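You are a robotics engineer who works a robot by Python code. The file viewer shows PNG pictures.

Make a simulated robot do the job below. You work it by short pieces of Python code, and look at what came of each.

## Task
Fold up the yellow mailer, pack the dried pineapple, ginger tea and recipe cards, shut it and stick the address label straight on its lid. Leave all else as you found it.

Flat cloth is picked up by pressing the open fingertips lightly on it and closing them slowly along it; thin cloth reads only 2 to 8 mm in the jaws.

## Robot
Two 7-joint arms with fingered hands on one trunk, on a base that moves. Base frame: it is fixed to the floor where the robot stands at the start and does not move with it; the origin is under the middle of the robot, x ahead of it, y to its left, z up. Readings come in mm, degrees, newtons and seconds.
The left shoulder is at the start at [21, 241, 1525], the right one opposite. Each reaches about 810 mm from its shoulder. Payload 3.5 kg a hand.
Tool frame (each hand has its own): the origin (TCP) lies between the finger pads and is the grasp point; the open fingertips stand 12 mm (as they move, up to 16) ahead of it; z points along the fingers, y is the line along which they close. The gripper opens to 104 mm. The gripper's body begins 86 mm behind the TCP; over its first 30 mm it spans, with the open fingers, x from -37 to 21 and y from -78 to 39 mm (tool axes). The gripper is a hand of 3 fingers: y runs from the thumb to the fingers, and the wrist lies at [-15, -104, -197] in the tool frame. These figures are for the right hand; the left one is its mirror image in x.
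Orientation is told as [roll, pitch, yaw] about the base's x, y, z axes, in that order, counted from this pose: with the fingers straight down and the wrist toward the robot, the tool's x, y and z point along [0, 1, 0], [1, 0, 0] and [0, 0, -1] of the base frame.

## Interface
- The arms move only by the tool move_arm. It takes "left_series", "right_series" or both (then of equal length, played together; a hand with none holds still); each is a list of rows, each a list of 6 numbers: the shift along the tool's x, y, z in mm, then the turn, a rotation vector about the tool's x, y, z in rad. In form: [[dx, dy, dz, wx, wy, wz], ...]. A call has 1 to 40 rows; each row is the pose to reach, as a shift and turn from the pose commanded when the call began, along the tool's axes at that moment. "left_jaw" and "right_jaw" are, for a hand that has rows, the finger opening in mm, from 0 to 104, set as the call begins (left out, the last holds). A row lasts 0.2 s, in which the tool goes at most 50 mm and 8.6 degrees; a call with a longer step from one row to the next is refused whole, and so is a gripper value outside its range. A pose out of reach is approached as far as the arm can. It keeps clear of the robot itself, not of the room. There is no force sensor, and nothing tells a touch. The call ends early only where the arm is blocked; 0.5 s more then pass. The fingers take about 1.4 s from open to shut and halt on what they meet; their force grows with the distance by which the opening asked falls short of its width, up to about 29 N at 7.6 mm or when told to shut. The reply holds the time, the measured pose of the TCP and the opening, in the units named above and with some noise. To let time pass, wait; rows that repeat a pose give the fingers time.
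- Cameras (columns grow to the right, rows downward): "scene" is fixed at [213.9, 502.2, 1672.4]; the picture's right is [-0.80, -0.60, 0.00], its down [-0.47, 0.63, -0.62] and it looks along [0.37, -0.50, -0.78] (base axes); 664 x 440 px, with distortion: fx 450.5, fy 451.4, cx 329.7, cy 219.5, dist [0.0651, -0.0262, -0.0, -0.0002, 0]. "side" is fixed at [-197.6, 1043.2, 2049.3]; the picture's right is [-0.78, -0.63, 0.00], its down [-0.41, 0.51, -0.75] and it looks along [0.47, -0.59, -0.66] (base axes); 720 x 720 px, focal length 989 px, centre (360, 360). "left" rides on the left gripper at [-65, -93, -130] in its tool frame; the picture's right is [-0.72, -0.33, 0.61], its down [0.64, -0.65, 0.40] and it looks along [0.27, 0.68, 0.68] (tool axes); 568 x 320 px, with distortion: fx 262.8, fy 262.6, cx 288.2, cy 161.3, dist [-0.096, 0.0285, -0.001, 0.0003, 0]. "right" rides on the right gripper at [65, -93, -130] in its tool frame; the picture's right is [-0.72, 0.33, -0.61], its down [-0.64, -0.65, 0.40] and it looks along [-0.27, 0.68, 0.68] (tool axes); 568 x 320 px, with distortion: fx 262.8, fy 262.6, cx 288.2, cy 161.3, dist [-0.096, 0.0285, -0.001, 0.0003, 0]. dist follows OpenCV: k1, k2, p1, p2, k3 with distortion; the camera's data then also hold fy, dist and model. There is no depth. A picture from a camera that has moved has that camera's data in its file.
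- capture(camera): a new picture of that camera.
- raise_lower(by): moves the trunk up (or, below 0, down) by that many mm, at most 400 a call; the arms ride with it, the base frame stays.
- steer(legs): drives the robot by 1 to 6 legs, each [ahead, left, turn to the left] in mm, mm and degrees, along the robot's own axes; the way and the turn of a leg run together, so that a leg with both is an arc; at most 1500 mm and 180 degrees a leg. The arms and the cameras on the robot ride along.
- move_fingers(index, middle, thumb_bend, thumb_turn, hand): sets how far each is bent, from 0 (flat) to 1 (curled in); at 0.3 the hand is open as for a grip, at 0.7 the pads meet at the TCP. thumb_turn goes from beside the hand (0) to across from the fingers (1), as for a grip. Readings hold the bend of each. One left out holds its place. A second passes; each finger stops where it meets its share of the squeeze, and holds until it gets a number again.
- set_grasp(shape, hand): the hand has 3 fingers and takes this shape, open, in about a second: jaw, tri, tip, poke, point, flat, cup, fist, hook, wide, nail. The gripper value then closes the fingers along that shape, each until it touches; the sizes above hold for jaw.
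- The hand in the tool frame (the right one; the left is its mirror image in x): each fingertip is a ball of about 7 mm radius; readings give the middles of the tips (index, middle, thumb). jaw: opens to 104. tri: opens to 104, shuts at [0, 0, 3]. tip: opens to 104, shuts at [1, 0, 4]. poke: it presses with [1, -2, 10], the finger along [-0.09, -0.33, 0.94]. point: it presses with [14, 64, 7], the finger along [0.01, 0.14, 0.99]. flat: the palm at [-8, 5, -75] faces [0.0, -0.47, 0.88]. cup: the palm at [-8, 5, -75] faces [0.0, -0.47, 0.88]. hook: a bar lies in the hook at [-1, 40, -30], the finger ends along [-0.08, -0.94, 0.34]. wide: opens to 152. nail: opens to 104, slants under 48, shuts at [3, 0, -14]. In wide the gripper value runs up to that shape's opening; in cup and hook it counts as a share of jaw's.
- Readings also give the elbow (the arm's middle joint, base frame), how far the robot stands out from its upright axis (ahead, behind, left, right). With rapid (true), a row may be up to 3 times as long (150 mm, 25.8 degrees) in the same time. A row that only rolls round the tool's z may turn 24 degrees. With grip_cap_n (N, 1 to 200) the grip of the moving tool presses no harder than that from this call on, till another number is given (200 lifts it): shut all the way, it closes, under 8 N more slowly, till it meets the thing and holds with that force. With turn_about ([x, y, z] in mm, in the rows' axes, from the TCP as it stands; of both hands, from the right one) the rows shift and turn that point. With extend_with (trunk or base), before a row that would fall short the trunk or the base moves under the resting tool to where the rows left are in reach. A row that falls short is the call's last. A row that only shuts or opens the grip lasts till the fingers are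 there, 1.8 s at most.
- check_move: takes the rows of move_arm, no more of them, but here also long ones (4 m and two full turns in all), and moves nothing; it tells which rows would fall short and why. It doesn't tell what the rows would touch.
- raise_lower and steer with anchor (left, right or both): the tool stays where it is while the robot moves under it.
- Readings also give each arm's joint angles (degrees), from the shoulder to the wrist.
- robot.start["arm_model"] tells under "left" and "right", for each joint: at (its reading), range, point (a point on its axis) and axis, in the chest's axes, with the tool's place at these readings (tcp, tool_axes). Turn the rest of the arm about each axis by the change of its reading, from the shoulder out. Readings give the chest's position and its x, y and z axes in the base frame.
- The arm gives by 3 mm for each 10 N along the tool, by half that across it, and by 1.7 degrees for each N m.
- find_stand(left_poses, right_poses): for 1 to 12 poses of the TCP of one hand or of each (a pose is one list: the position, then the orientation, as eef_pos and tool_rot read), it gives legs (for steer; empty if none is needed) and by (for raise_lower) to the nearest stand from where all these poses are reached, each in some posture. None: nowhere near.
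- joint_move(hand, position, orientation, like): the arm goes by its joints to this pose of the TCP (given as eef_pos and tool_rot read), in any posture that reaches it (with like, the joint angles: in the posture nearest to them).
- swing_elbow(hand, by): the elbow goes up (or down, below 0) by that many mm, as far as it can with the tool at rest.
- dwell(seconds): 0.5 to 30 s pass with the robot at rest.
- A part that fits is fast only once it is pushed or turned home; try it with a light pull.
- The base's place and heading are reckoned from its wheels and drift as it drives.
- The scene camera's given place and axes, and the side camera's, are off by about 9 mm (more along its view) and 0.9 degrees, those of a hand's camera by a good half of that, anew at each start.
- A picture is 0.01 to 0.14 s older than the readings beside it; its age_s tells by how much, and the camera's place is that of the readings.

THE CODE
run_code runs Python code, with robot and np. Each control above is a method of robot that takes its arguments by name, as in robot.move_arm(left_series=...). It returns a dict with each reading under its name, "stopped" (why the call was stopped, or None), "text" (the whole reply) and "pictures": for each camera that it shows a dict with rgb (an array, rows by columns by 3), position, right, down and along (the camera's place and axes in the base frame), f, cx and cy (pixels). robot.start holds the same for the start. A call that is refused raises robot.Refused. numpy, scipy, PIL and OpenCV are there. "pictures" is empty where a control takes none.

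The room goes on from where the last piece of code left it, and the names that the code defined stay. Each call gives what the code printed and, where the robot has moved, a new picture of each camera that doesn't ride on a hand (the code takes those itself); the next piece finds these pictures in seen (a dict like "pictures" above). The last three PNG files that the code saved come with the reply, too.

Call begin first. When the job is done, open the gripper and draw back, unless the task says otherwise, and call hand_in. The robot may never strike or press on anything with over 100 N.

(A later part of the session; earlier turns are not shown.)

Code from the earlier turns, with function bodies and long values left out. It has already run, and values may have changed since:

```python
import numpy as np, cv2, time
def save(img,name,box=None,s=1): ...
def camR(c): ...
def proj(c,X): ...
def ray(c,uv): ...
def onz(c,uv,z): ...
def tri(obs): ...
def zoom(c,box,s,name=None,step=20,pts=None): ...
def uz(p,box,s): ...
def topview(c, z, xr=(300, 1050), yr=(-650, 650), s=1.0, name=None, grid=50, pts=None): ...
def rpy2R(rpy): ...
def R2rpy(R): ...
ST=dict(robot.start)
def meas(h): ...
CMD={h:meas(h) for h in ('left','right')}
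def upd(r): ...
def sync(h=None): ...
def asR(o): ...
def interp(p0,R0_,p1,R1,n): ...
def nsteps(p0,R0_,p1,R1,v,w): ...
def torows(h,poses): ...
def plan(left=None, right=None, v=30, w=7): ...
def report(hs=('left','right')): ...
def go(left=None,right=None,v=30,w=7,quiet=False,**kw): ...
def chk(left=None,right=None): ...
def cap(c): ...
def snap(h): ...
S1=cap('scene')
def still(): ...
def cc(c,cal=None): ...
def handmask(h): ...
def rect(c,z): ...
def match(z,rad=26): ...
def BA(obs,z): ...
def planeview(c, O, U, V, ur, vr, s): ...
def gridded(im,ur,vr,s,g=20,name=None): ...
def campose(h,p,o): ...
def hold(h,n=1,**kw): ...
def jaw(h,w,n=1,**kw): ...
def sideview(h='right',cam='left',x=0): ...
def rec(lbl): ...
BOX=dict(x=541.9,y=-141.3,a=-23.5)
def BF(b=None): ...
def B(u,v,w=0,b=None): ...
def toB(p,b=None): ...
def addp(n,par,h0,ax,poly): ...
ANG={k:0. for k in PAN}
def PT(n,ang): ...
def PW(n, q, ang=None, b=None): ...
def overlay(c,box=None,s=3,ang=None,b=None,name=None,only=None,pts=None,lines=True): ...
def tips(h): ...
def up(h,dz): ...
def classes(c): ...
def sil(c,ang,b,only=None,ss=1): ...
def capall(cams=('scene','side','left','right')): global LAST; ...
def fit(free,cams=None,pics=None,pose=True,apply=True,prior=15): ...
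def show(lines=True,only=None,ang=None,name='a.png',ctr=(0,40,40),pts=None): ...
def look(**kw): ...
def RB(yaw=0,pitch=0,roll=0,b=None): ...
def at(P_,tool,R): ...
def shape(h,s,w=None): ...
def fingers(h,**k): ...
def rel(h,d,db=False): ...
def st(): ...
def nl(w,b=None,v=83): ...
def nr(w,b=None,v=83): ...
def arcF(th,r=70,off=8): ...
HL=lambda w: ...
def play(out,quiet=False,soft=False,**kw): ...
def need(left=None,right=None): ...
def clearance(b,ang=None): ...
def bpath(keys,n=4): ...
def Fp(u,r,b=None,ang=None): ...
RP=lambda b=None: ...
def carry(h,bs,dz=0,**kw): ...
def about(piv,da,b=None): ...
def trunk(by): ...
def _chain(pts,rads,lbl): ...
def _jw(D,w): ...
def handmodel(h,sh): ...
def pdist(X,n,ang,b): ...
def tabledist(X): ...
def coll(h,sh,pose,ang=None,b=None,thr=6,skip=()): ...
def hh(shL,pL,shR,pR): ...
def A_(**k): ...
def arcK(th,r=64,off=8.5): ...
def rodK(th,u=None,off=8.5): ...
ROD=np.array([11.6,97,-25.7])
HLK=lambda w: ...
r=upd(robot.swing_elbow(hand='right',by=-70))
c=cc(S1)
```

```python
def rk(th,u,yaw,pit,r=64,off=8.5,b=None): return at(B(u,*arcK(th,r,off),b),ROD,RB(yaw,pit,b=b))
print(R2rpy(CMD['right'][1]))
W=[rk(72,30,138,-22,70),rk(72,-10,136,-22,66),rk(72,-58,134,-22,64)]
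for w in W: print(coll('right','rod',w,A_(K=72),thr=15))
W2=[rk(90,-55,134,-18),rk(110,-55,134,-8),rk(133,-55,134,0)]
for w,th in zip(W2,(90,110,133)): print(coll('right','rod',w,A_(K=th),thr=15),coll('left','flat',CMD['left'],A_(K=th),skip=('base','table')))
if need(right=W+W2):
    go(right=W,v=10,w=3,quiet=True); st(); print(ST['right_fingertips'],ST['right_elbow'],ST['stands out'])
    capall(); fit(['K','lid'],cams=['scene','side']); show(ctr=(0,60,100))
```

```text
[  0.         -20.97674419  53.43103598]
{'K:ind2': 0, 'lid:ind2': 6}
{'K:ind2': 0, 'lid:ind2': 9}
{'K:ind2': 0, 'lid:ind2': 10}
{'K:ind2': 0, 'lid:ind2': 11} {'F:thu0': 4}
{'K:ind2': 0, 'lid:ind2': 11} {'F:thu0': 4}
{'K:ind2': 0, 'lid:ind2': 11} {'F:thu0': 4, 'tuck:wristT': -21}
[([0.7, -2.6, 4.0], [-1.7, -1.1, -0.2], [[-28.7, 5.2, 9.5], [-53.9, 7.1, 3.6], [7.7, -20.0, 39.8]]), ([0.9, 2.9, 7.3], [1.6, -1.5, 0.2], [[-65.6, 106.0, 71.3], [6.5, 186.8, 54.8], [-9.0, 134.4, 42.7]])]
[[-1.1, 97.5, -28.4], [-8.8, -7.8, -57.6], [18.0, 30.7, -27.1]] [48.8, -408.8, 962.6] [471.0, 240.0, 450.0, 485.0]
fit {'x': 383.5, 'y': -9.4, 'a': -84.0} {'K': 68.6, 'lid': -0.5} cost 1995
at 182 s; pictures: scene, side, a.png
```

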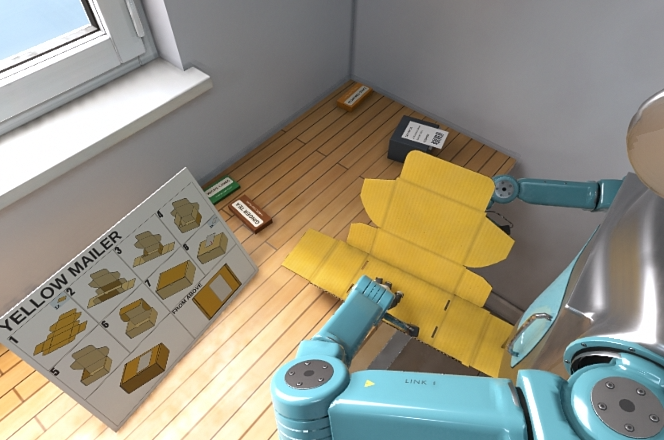

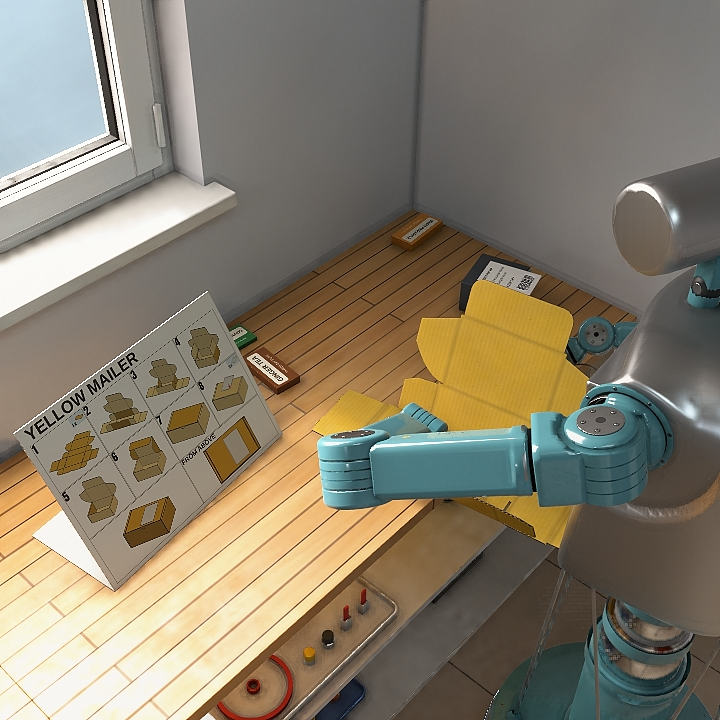

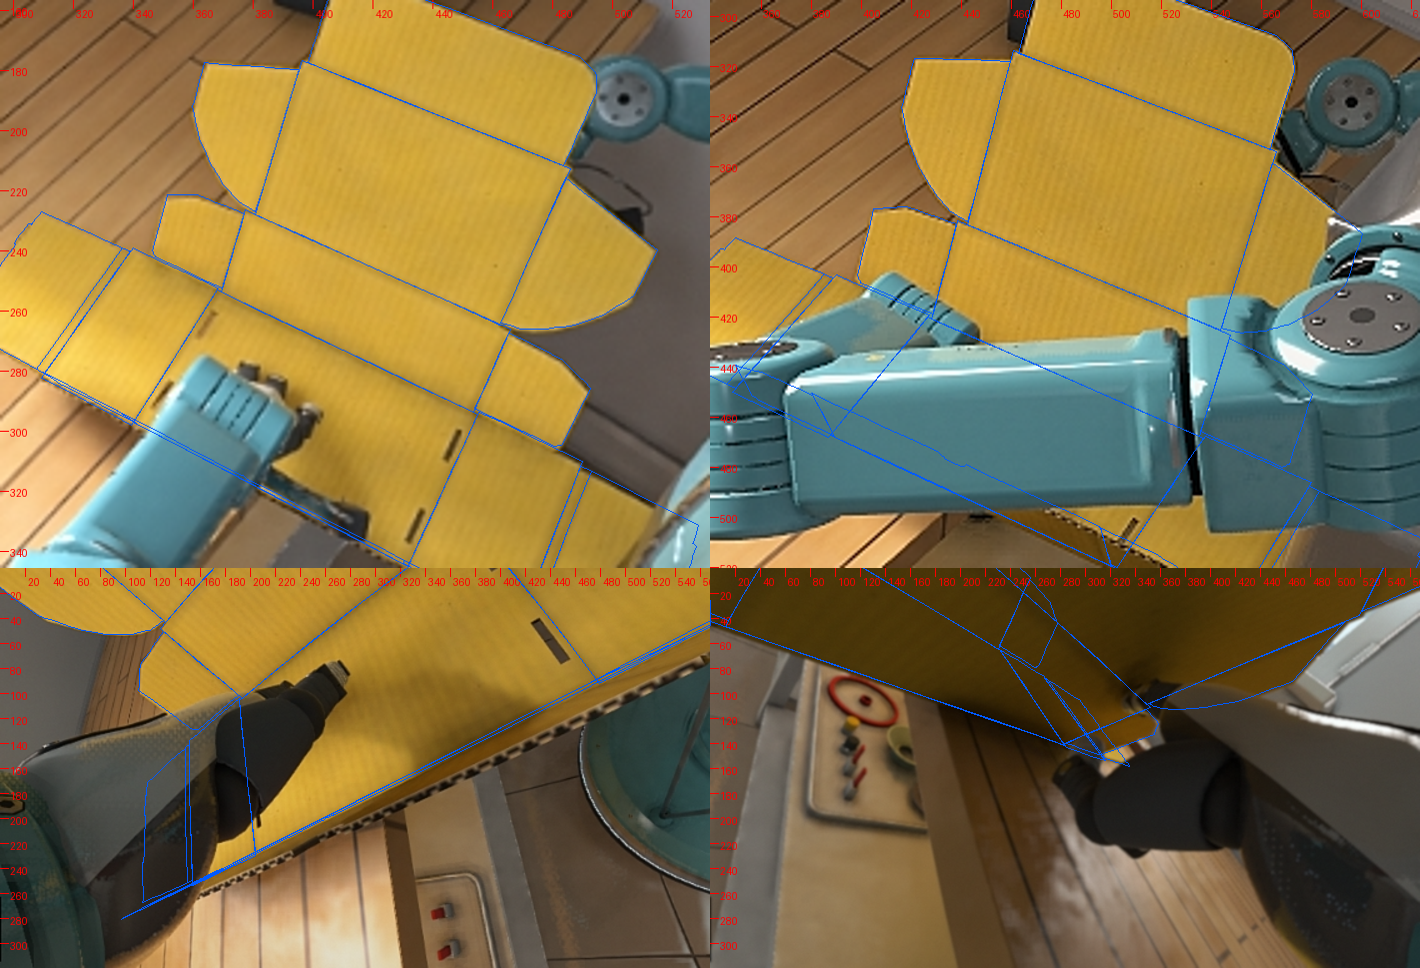

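```python
go(right=rk(70,-58,134,-22,77),v=5,quiet=True); st(); print(ST['right_fingertips'])
c=cap('right'); overlay(c,(200,40,400,160),5,name='b.png',only=['K','lid'],pts=tips('right')[:1])
```

```text
[([1.0, -2.2, 3.9], [-1.9, -1.2, -0.2], [[-29.4, 5.4, 9.8], [-52.7, 8.8, 3.4], [7.0, -20.1, 39.9]]), ([3.5, -0.2, 5.8], [1.2, -0.4, -1.3], [[-58.1, 104.3, 73.7], [4.0, 196.1, 64.9], [-12.6, 144.2, 52.2]])]
[[16.6, 94.7, -23.0], [-8.8, -7.8, -57.6], [18.0, 30.7, -27.1]]
at 183 s; pictures: scene, side, b.png
```

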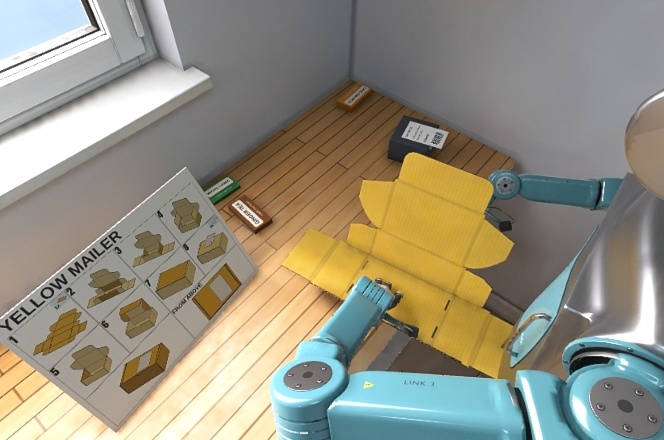

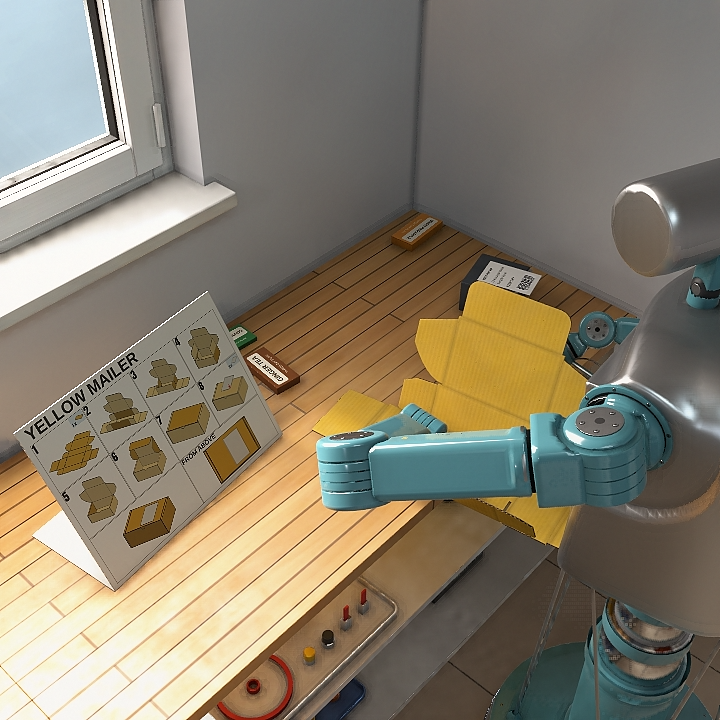

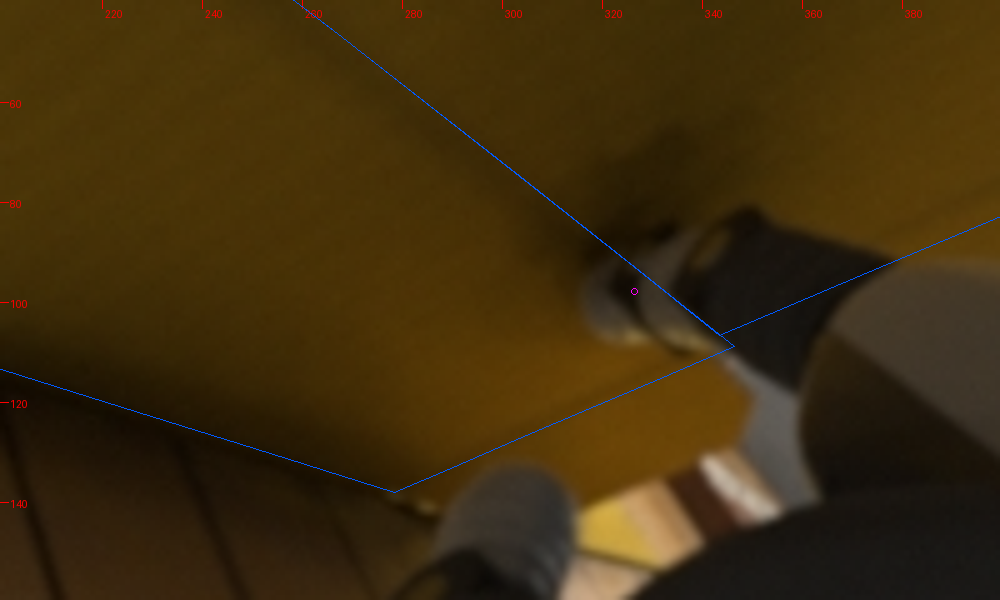

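```python
def rk2(th,u=-55): return rk(th,u,134,np.interp(th,[70,90,110,133],[-22,-18,-8,2]),75,6)
go(right=[rk2(t) for t in range(74,111,4)],v=8,w=3,quiet=True); st(); print(ST['right_fingertips'],ST['right_elbow'],ST['stands out'])
ANG['K']=105; capall(); fit(['K','lid'],cams=['scene','side']); show(ctr=(0,30,100))
```

```text
[([1.2, -2.6, 4.0], [-1.8, -1.0, -0.2], [[-29.6, 5.8, 9.7], [-54.1, 8.7, 3.4], [6.7, -19.6, 40.0]]), ([1.2, -1.4, 0.1], [-0.1, -0.1, -0.8], [[-52.8, 47.7, 73.2], [8.0, 141.2, 89.7], [-4.6, 92.7, 64.8]])]
[[17.9, 97.2, -26.3], [-8.8, -7.8, -57.6], [18.0, 30.7, -27.1]] [77.0, -380.1, 943.0] [452.0, 240.0, 451.0, 447.0]
fit {'x': 382.9, 'y': -10.2, 'a': -84.3} {'K': 84.2, 'lid': 50.4} cost 4044
at 186 s; pictures: scene, side, a.png
```

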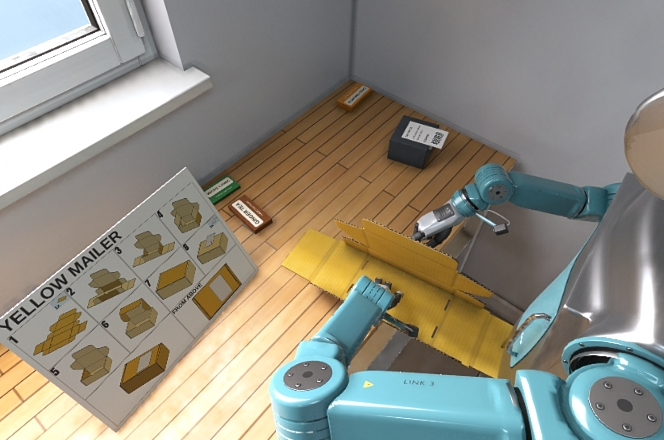

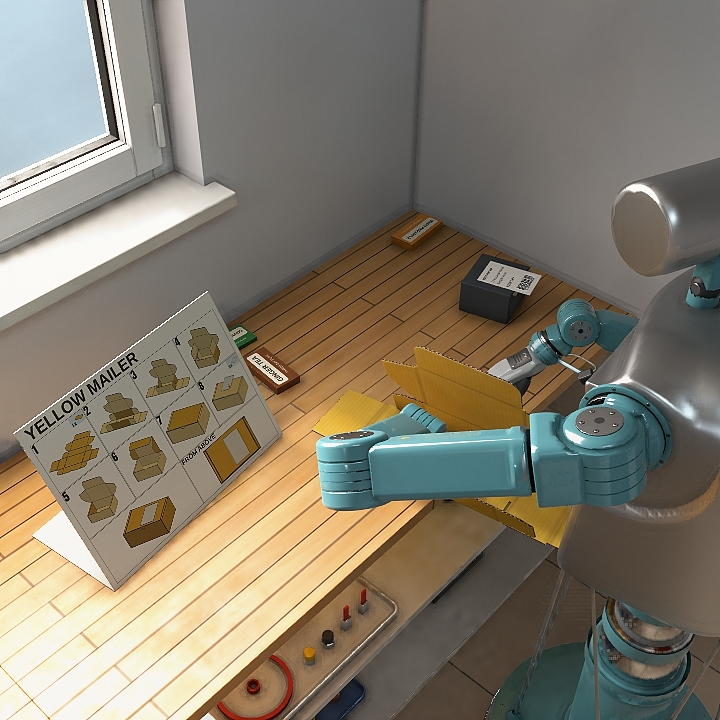

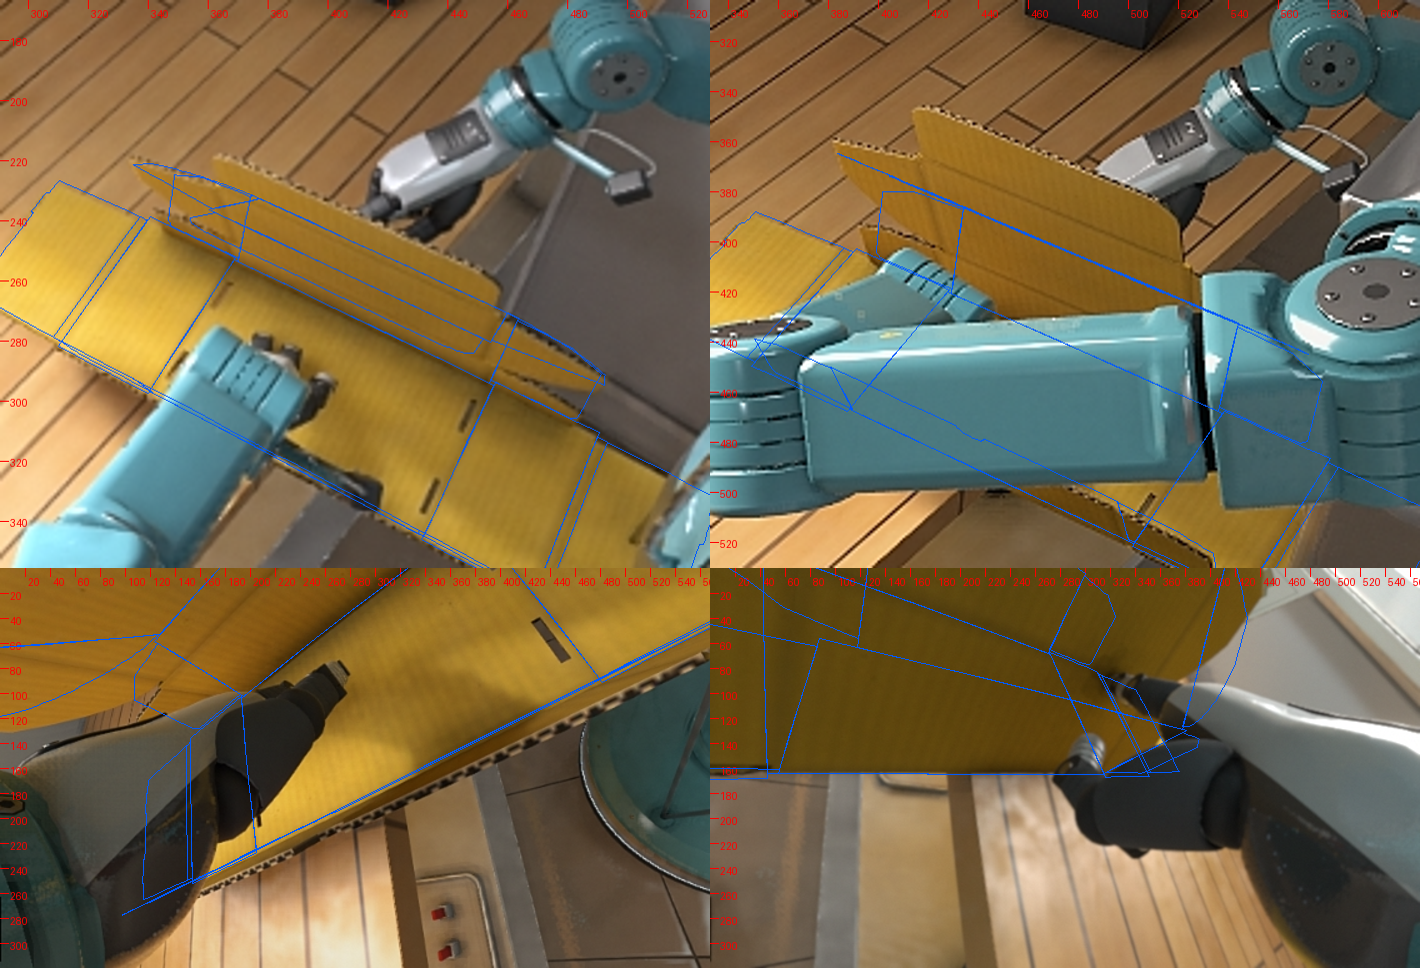

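```python
def angK():
    t=toB(tips('right')[0]); r=np.hypot(t[1]-70,t[2]); return round(np.degrees(np.arctan2(t[2],t[1]-70)+np.arcsin(8/r)),1),round(r,1)
print(angK())
go(right=[rk2(t) for t in range(114,131,4)],v=8,w=3,quiet=True); st(); print(angK())
ANG.update(K=angK()[0],lid=0); look(ctr=(0,0,100))
for k,uv in (('scene',(410,245)),('side',(450,390))): print(LAST[k]['rgb'][uv[1],uv[0]])
```

```text
(np.float64(113.7), np.float64(76.9))
[([1.2, -2.5, 3.9], [-1.8, -1.2, -0.1], [[-30.4, 4.8, 9.6], [-55.3, 7.5, 3.8], [6.2, -20.3, 39.7]]), ([-0.1, 1.1, 2.6], [0.5, -0.5, -0.4], [[-57.1, 26.8, 64.4], [6.6, 112.9, 97.0], [-2.8, 66.9, 66.5]])]
(np.float64(129.8), np.float64(77.5))
[89 88 90]
[165 128  85]
at 187 s; pictures: scene, side, a.png
```

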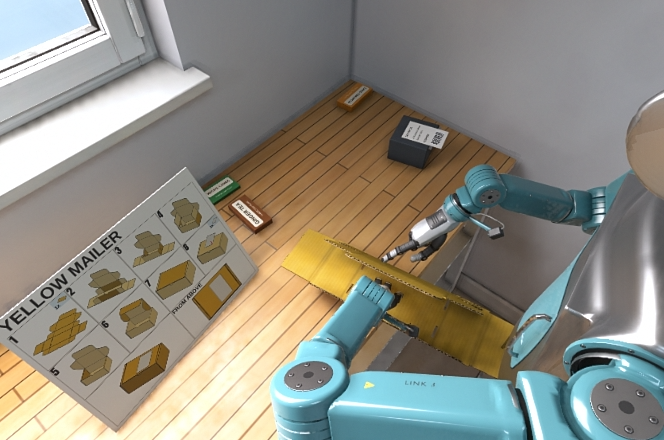

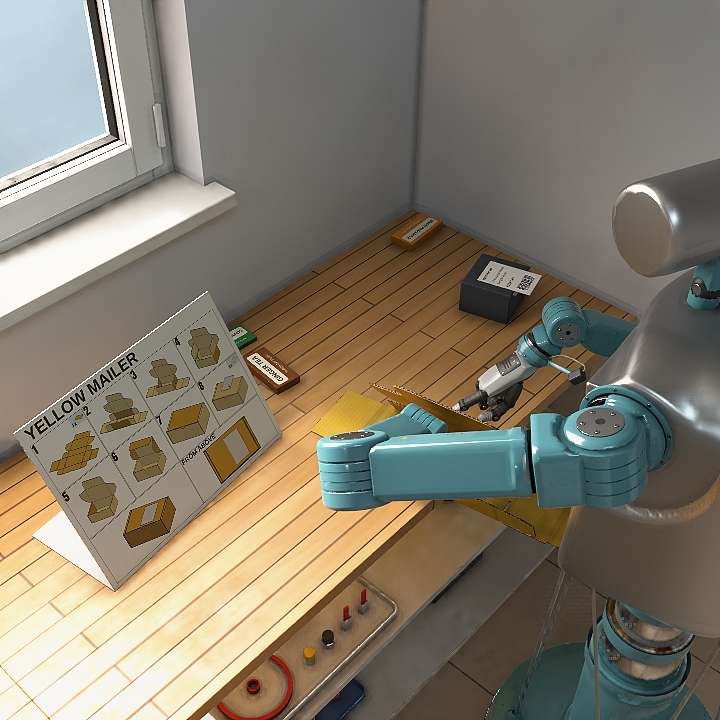

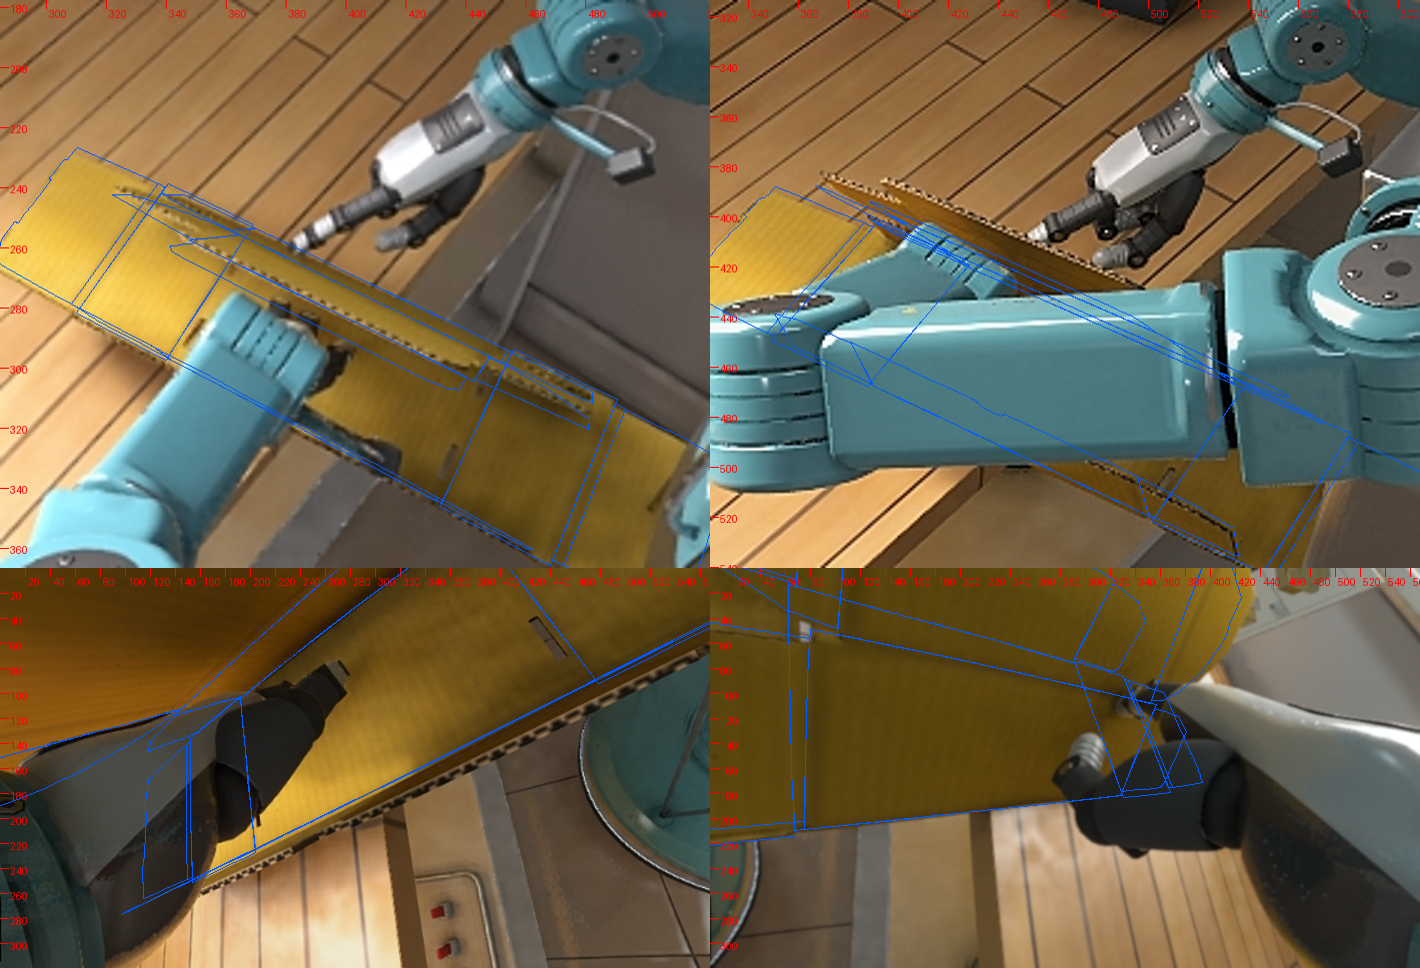

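```python
go(right=[rk(t,-55,134,np.interp(t,[70,90,110,133],[-18,-15,-8,2]),72,10) for t in range(126,69,-4)],v=8,w=3,quiet=True); st(); print(ST['right_fingertips'])
upd(robot.dwell(seconds=2))
ANG.update(K=88,lid=0); capall(); fit(['K','lid'],cams=['scene','side']); show(ctr=(0,30,100))
```

```text
[([1.6, -2.6, 4.0], [-1.9, -1.3, -0.1], [[-30.8, 4.9, 9.8], [-55.7, 7.6, 4.1], [5.8, -20.3, 39.9]]), ([-0.6, 1.3, 0.4], [-0.1, -0.3, -0.2], [[-54.4, 103.5, 62.8], [10.4, 193.3, 62.6], [-4.4, 142.1, 45.4]])]
[[11.2, 95.8, -24.1], [-8.8, -7.8, -57.6], [18.0, 30.7, -27.1]]
fit {'x': 383.5, 'y': -8.5, 'a': -83.8} {'K': 87.9, 'lid': 0.0} cost 1711
at 193 s; pictures: scene, side, a.png
```

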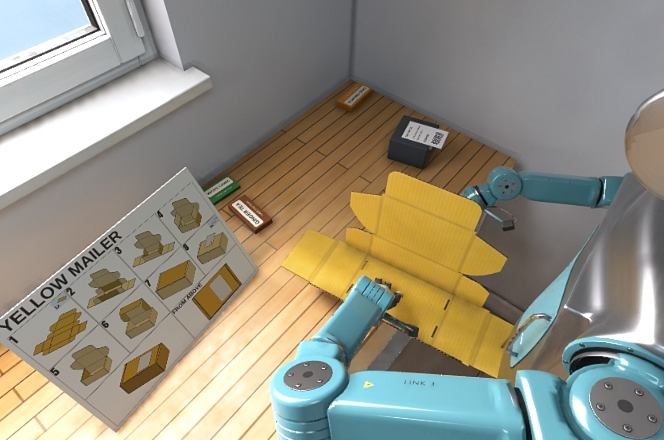

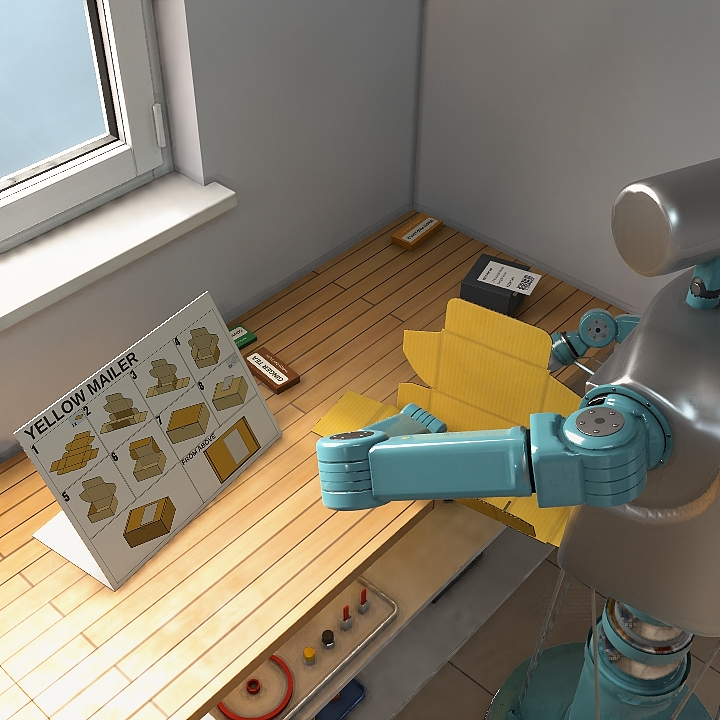

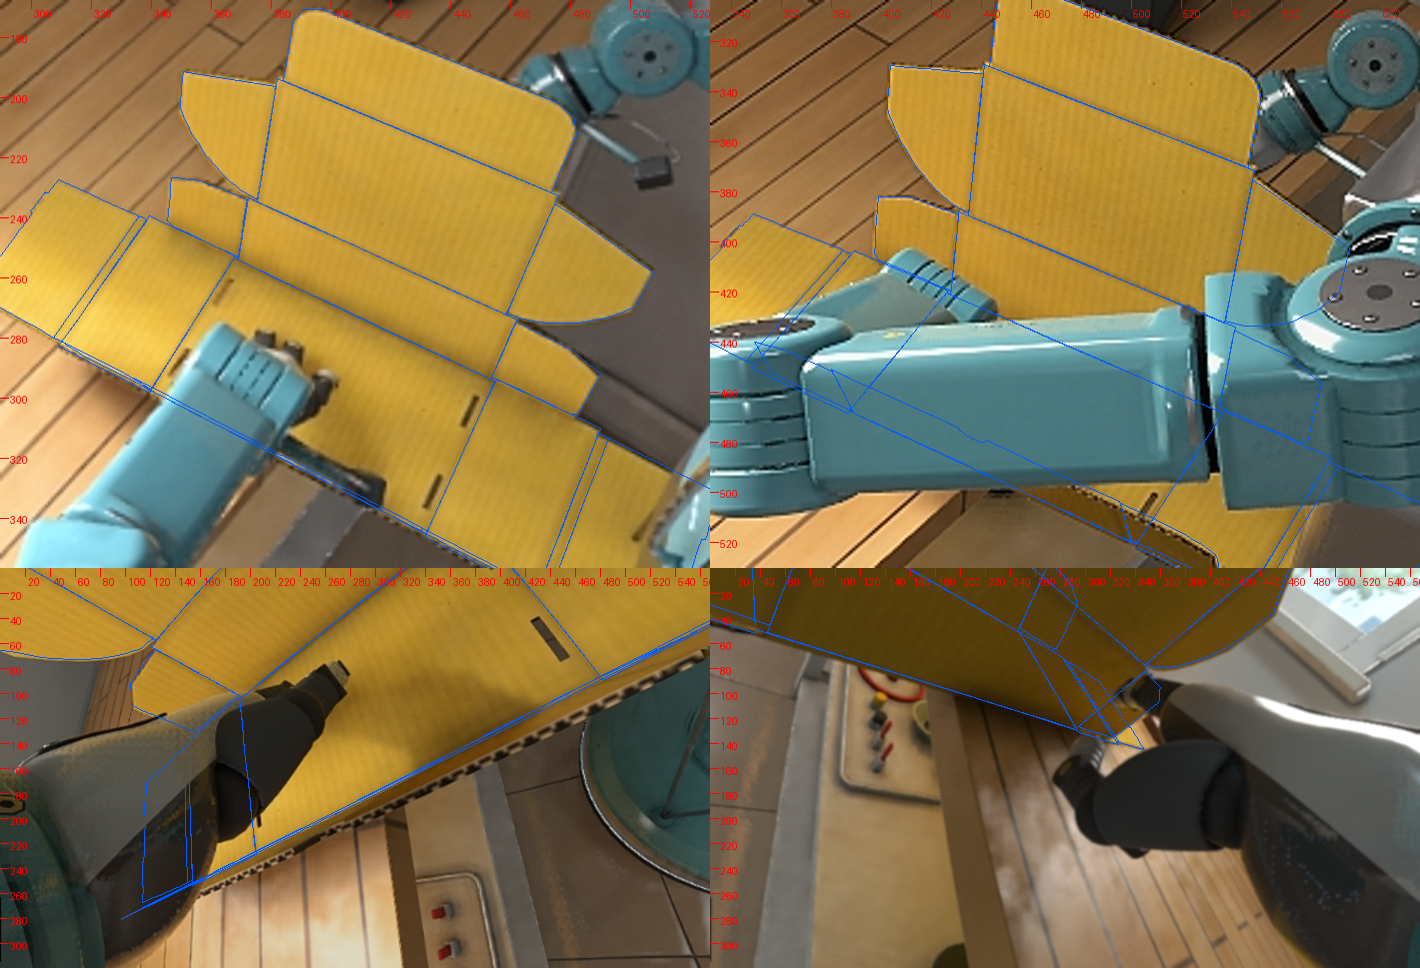

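```python
piv=tips('left')[1]; print(piv,toB(piv))
bs=[about(piv,d) for d in(0,8,16,24,32)]
def rb(b,v=78.5,u=-98,yaw=130): return at(B(u,v,16,b),ROD,RB(yaw,8,b=b))
for b in bs: print({k:round(v) for k,v in b.items()},clearance(b),coll('left','flat',CMD['left'],b=b,skip=('base','table')),coll('right','rod',rb(b),b=b))
W=[rb(bs[0],100)]+[rb(b,76) for b in bs]
if need(right=W):
    go(right=W[0],quiet=True); go(right=W[1:],v=6,w=3,quiet=True); st(); print(ST['right_elbow'],ST['stands out'])
    BOX.update(bs[-1]); capall(); fit([],cams=['scene','side']); show(ctr=(0,30,100))
```

```text
[439.10561088 -12.43674331 767.1965639 ] [-54.87156585   9.88759542   3.8965639 ]
{'x': 383, 'y': -9, 'a': -84} {'disp': 327, 'stand': 51, 'tea': 89, 'rob': -54} {'F:thu0': 4} {'K:ind2': -1, 'eKl:ind2': 5}
{'x': 383, 'y': -16, 'a': -76} {'disp': 333, 'stand': 52, 'tea': 86, 'rob': -53} {'F:thu0': -1} {'K:ind2': -1, 'eKl:ind2': 5}
{'x': 385, 'y': -24, 'a': -68} {'disp': 329, 'stand': 58, 'tea': 91, 'rob': -30} {'F:thu0': -4} {'K:ind2': -1, 'eKl:ind2': 5}
{'x': 387, 'y': -31, 'a': -60} {'disp': 317, 'stand': 59, 'tea': 103, 'rob': 8} {'F:thu0': -6} {'K:ind2': -1, 'eKl:ind2': 5}
{'x': 390, 'y': -39, 'a': -52} {'disp': 298, 'stand': 56, 'tea': 120, 'rob': 51} {'F:thu0': -7} {'K:ind2': -1, 'eKl:ind2': 5}
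[([2.0, -0.8, 5.5], [-2.1, -1.5, 0.2], [[-31.2, 5.0, 11.8], [-54.4, 6.8, 3.7], [5.4, -20.5, 41.7]]), ([3.6, -2.3, 3.7], [0.8, -0.6, -1.9], [[-132.3, 49.9, 18.1], [-117.8, 147.5, 65.9], [-104.5, 106.1, 30.7]])]
[243.0, -325.7, 984.1] [558.0, 240.0, 454.0, 400.0]
fit {'x': 361.7, 'y': 17.6, 'a': -83.2} {} cost 10306
at 199 s; pictures: scene, side, a.png
```

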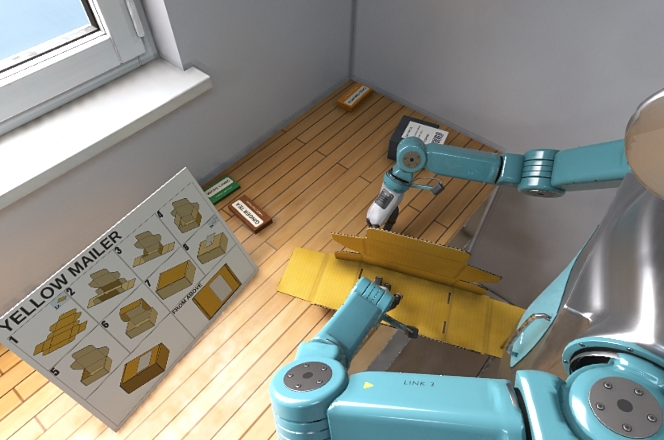

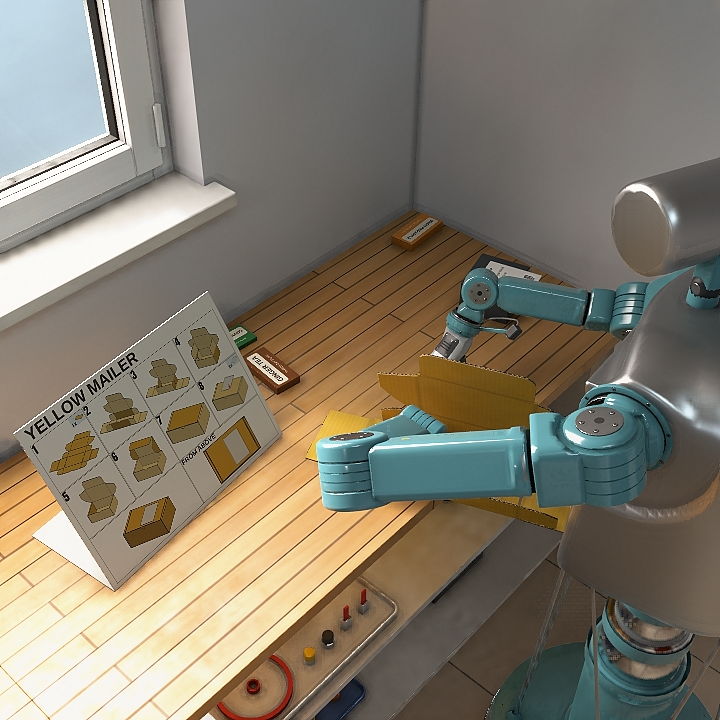

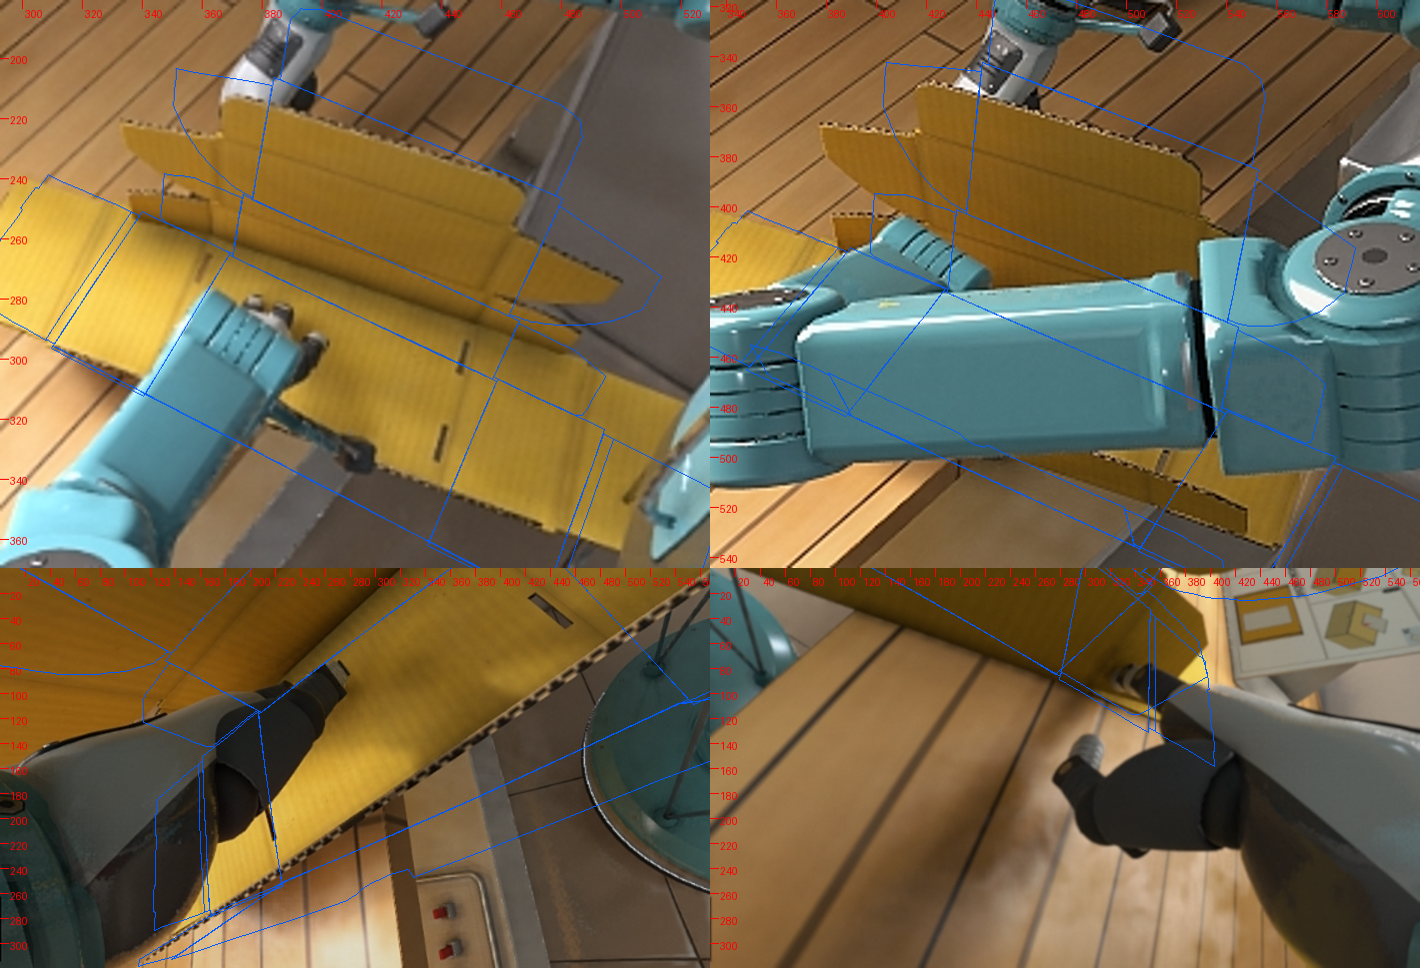

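```python
p,R=CMD['right']; go(right=(p+np.array([5,-60,25]),R),v=10,quiet=True)
def classes(c):
    im=c['rgb'].astype(np.float32)+1; r,g,b=im[...,0],im[...,1],im[...,2]
    t=(g-b)/np.maximum(r-b,8); sat=(r-b)/r
    yel=((t>0.66)&(t<0.95)&(sat>0.52)&(r>45))|((sat>0.74)&(t>0.5)&(t<0.95)&(r>35))
    wood=(t<0.62)&(t>0.2)&(sat>0.25)&(sat<0.68)&(r>70)&~yel
    return yel,wood
BOX.update(about(piv,10,dict(x=383.5,y=-8.5,a=-83.8))); capall(); fit(['K'],cams=['scene','side']); show(ctr=(0,30,100)); st()
```

```text
fit {'x': 372.4, 'y': -9.3, 'a': -69.0} {'K': 86.2} cost 1221
[([1.5, -1.9, 5.0], [-1.8, -1.0, -0.1], [[-39.4, 17.7, 12.2], [-60.9, 26.3, 4.6], [-9.6, -17.1, 41.0]]), ([1.4, 0.0, 2.4], [-0.0, -0.2, -0.1], [[-105.5, 136.1, 42.3], [-69.4, 230.0, 89.6], [-65.4, 187.1, 53.9]])]
at 202 s; pictures: scene, side, a.png
```

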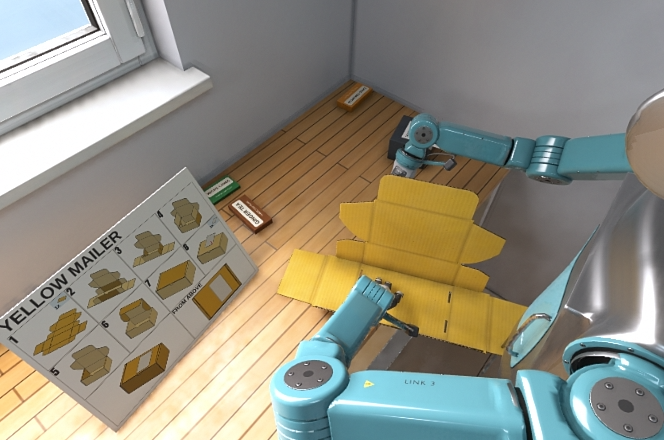

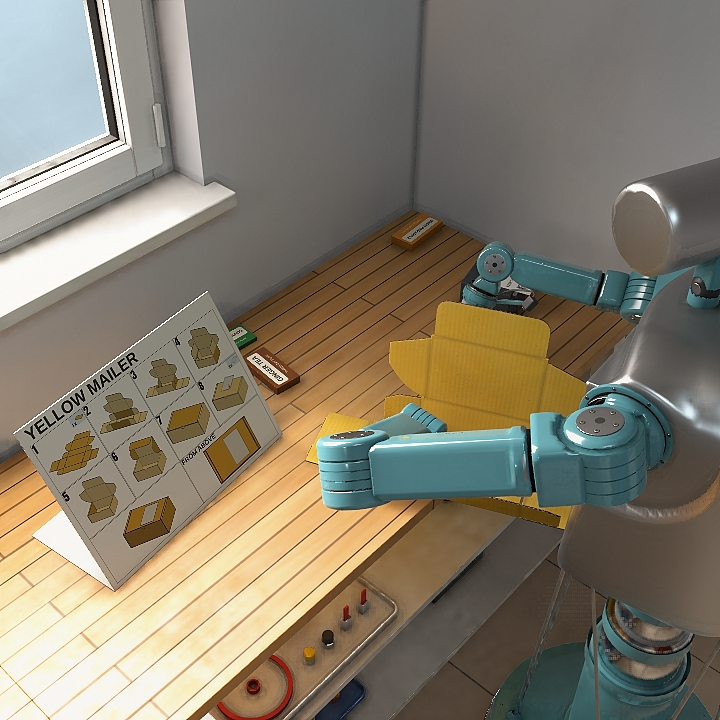

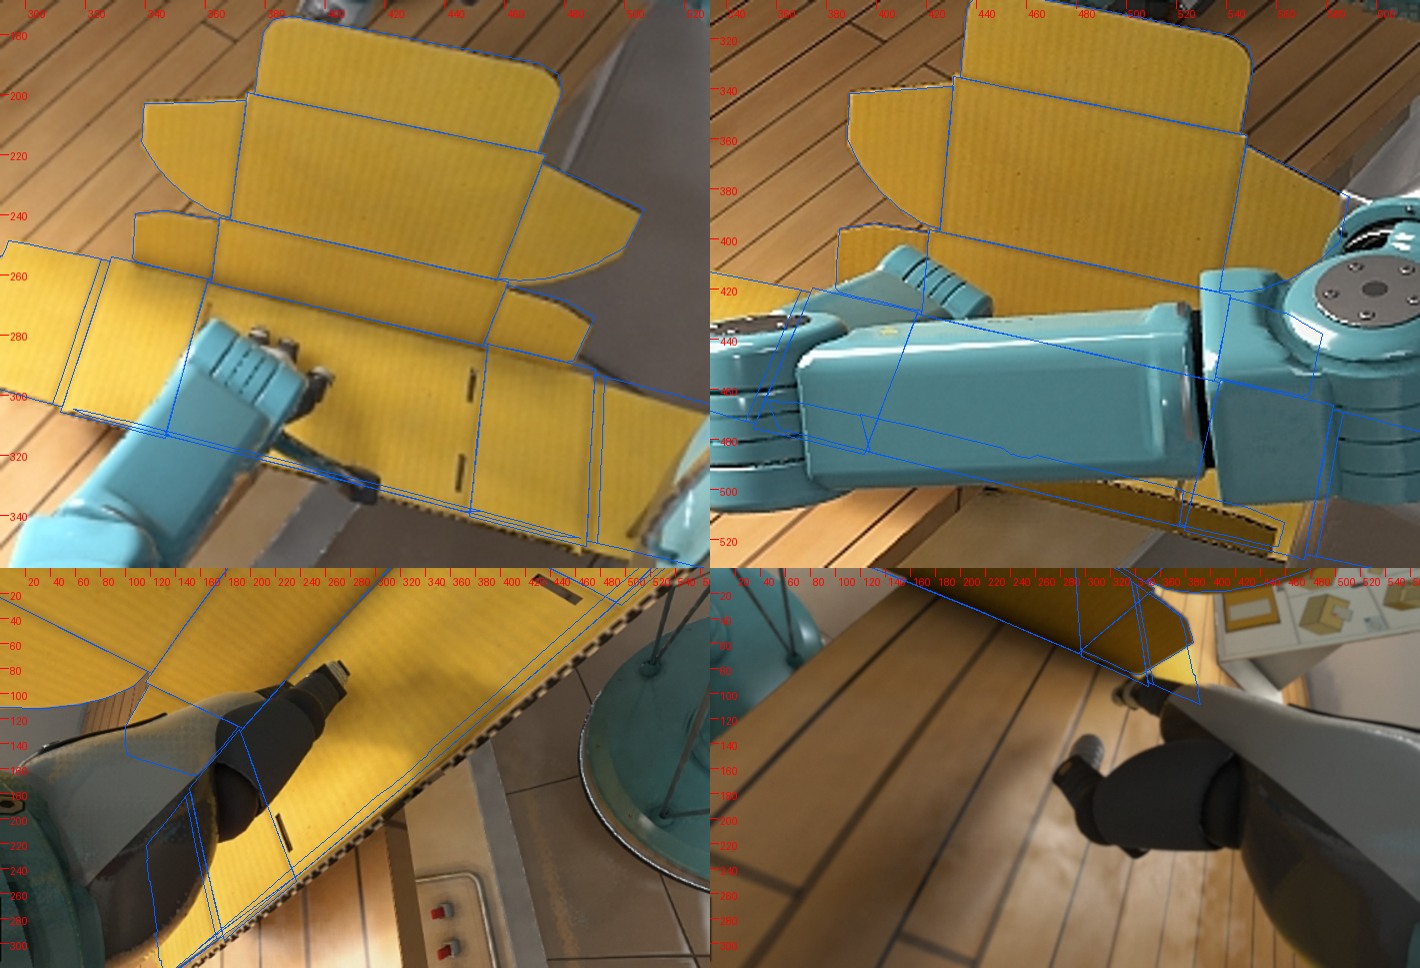

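```python
p,R=CMD['right']; go(right=[(p+np.array([-30,-90,60]),R),([400,-330,880],[0,-10,25])],quiet=True); print(ST['right_elbow'],ST['stands out'])
go(left=rel('left',[0,32,2.5],True),v=6,quiet=True); st()
NB=dict(x=BOX['x']+66,y=BOX['y']-62,a=BOX['a']); print(clearance(NB))
go(left=rel('left',[68,-66,0]),v=7,quiet=True); st()
BOX.update(NB); capall(); fit(['K'],cams=['scene','side','right']); show(ctr=(0,30,100)); print(clearance(BOX))
```

```text
[7.8, -440.8, 994.4] [487.0, 240.0, 449.0, 515.0]
[([1.4, -0.3, 3.6], [-1.6, -1.1, 0.2], [[-40.4, 48.2, 12.9], [-62.1, 53.5, 3.2], [-10.3, 13.7, 41.8]]), ([-2.6, 2.4, 1.0], [-0.1, -0.5, -0.1], [[1.7, 287.6, 159.2], [108.4, 315.8, 173.0], [67.0, 286.2, 149.8]])]
{'disp': 257, 'stand': 36, 'tea': 39, 'rob': 37}
[([2.2, -1.7, 1.7], [-1.3, -0.8, -0.1], [[-79.9, 135.8, 10.3], [-102.6, 146.2, 3.1], [-50.1, 101.3, 39.5]]), ([-2.5, 2.3, 1.0], [-0.1, -0.5, -0.1], [[1.7, 287.7, 159.2], [108.4, 315.9, 173.0], [66.9, 286.3, 149.8]])]
fit {'x': 451.0, 'y': -82.9, 'a': -80.8} {'K': 83.2} cost 235
{'disp': 225, 'stand': 97, 'tea': 32, 'rob': 23}
at 210 s; pictures: scene, side, a.png
```

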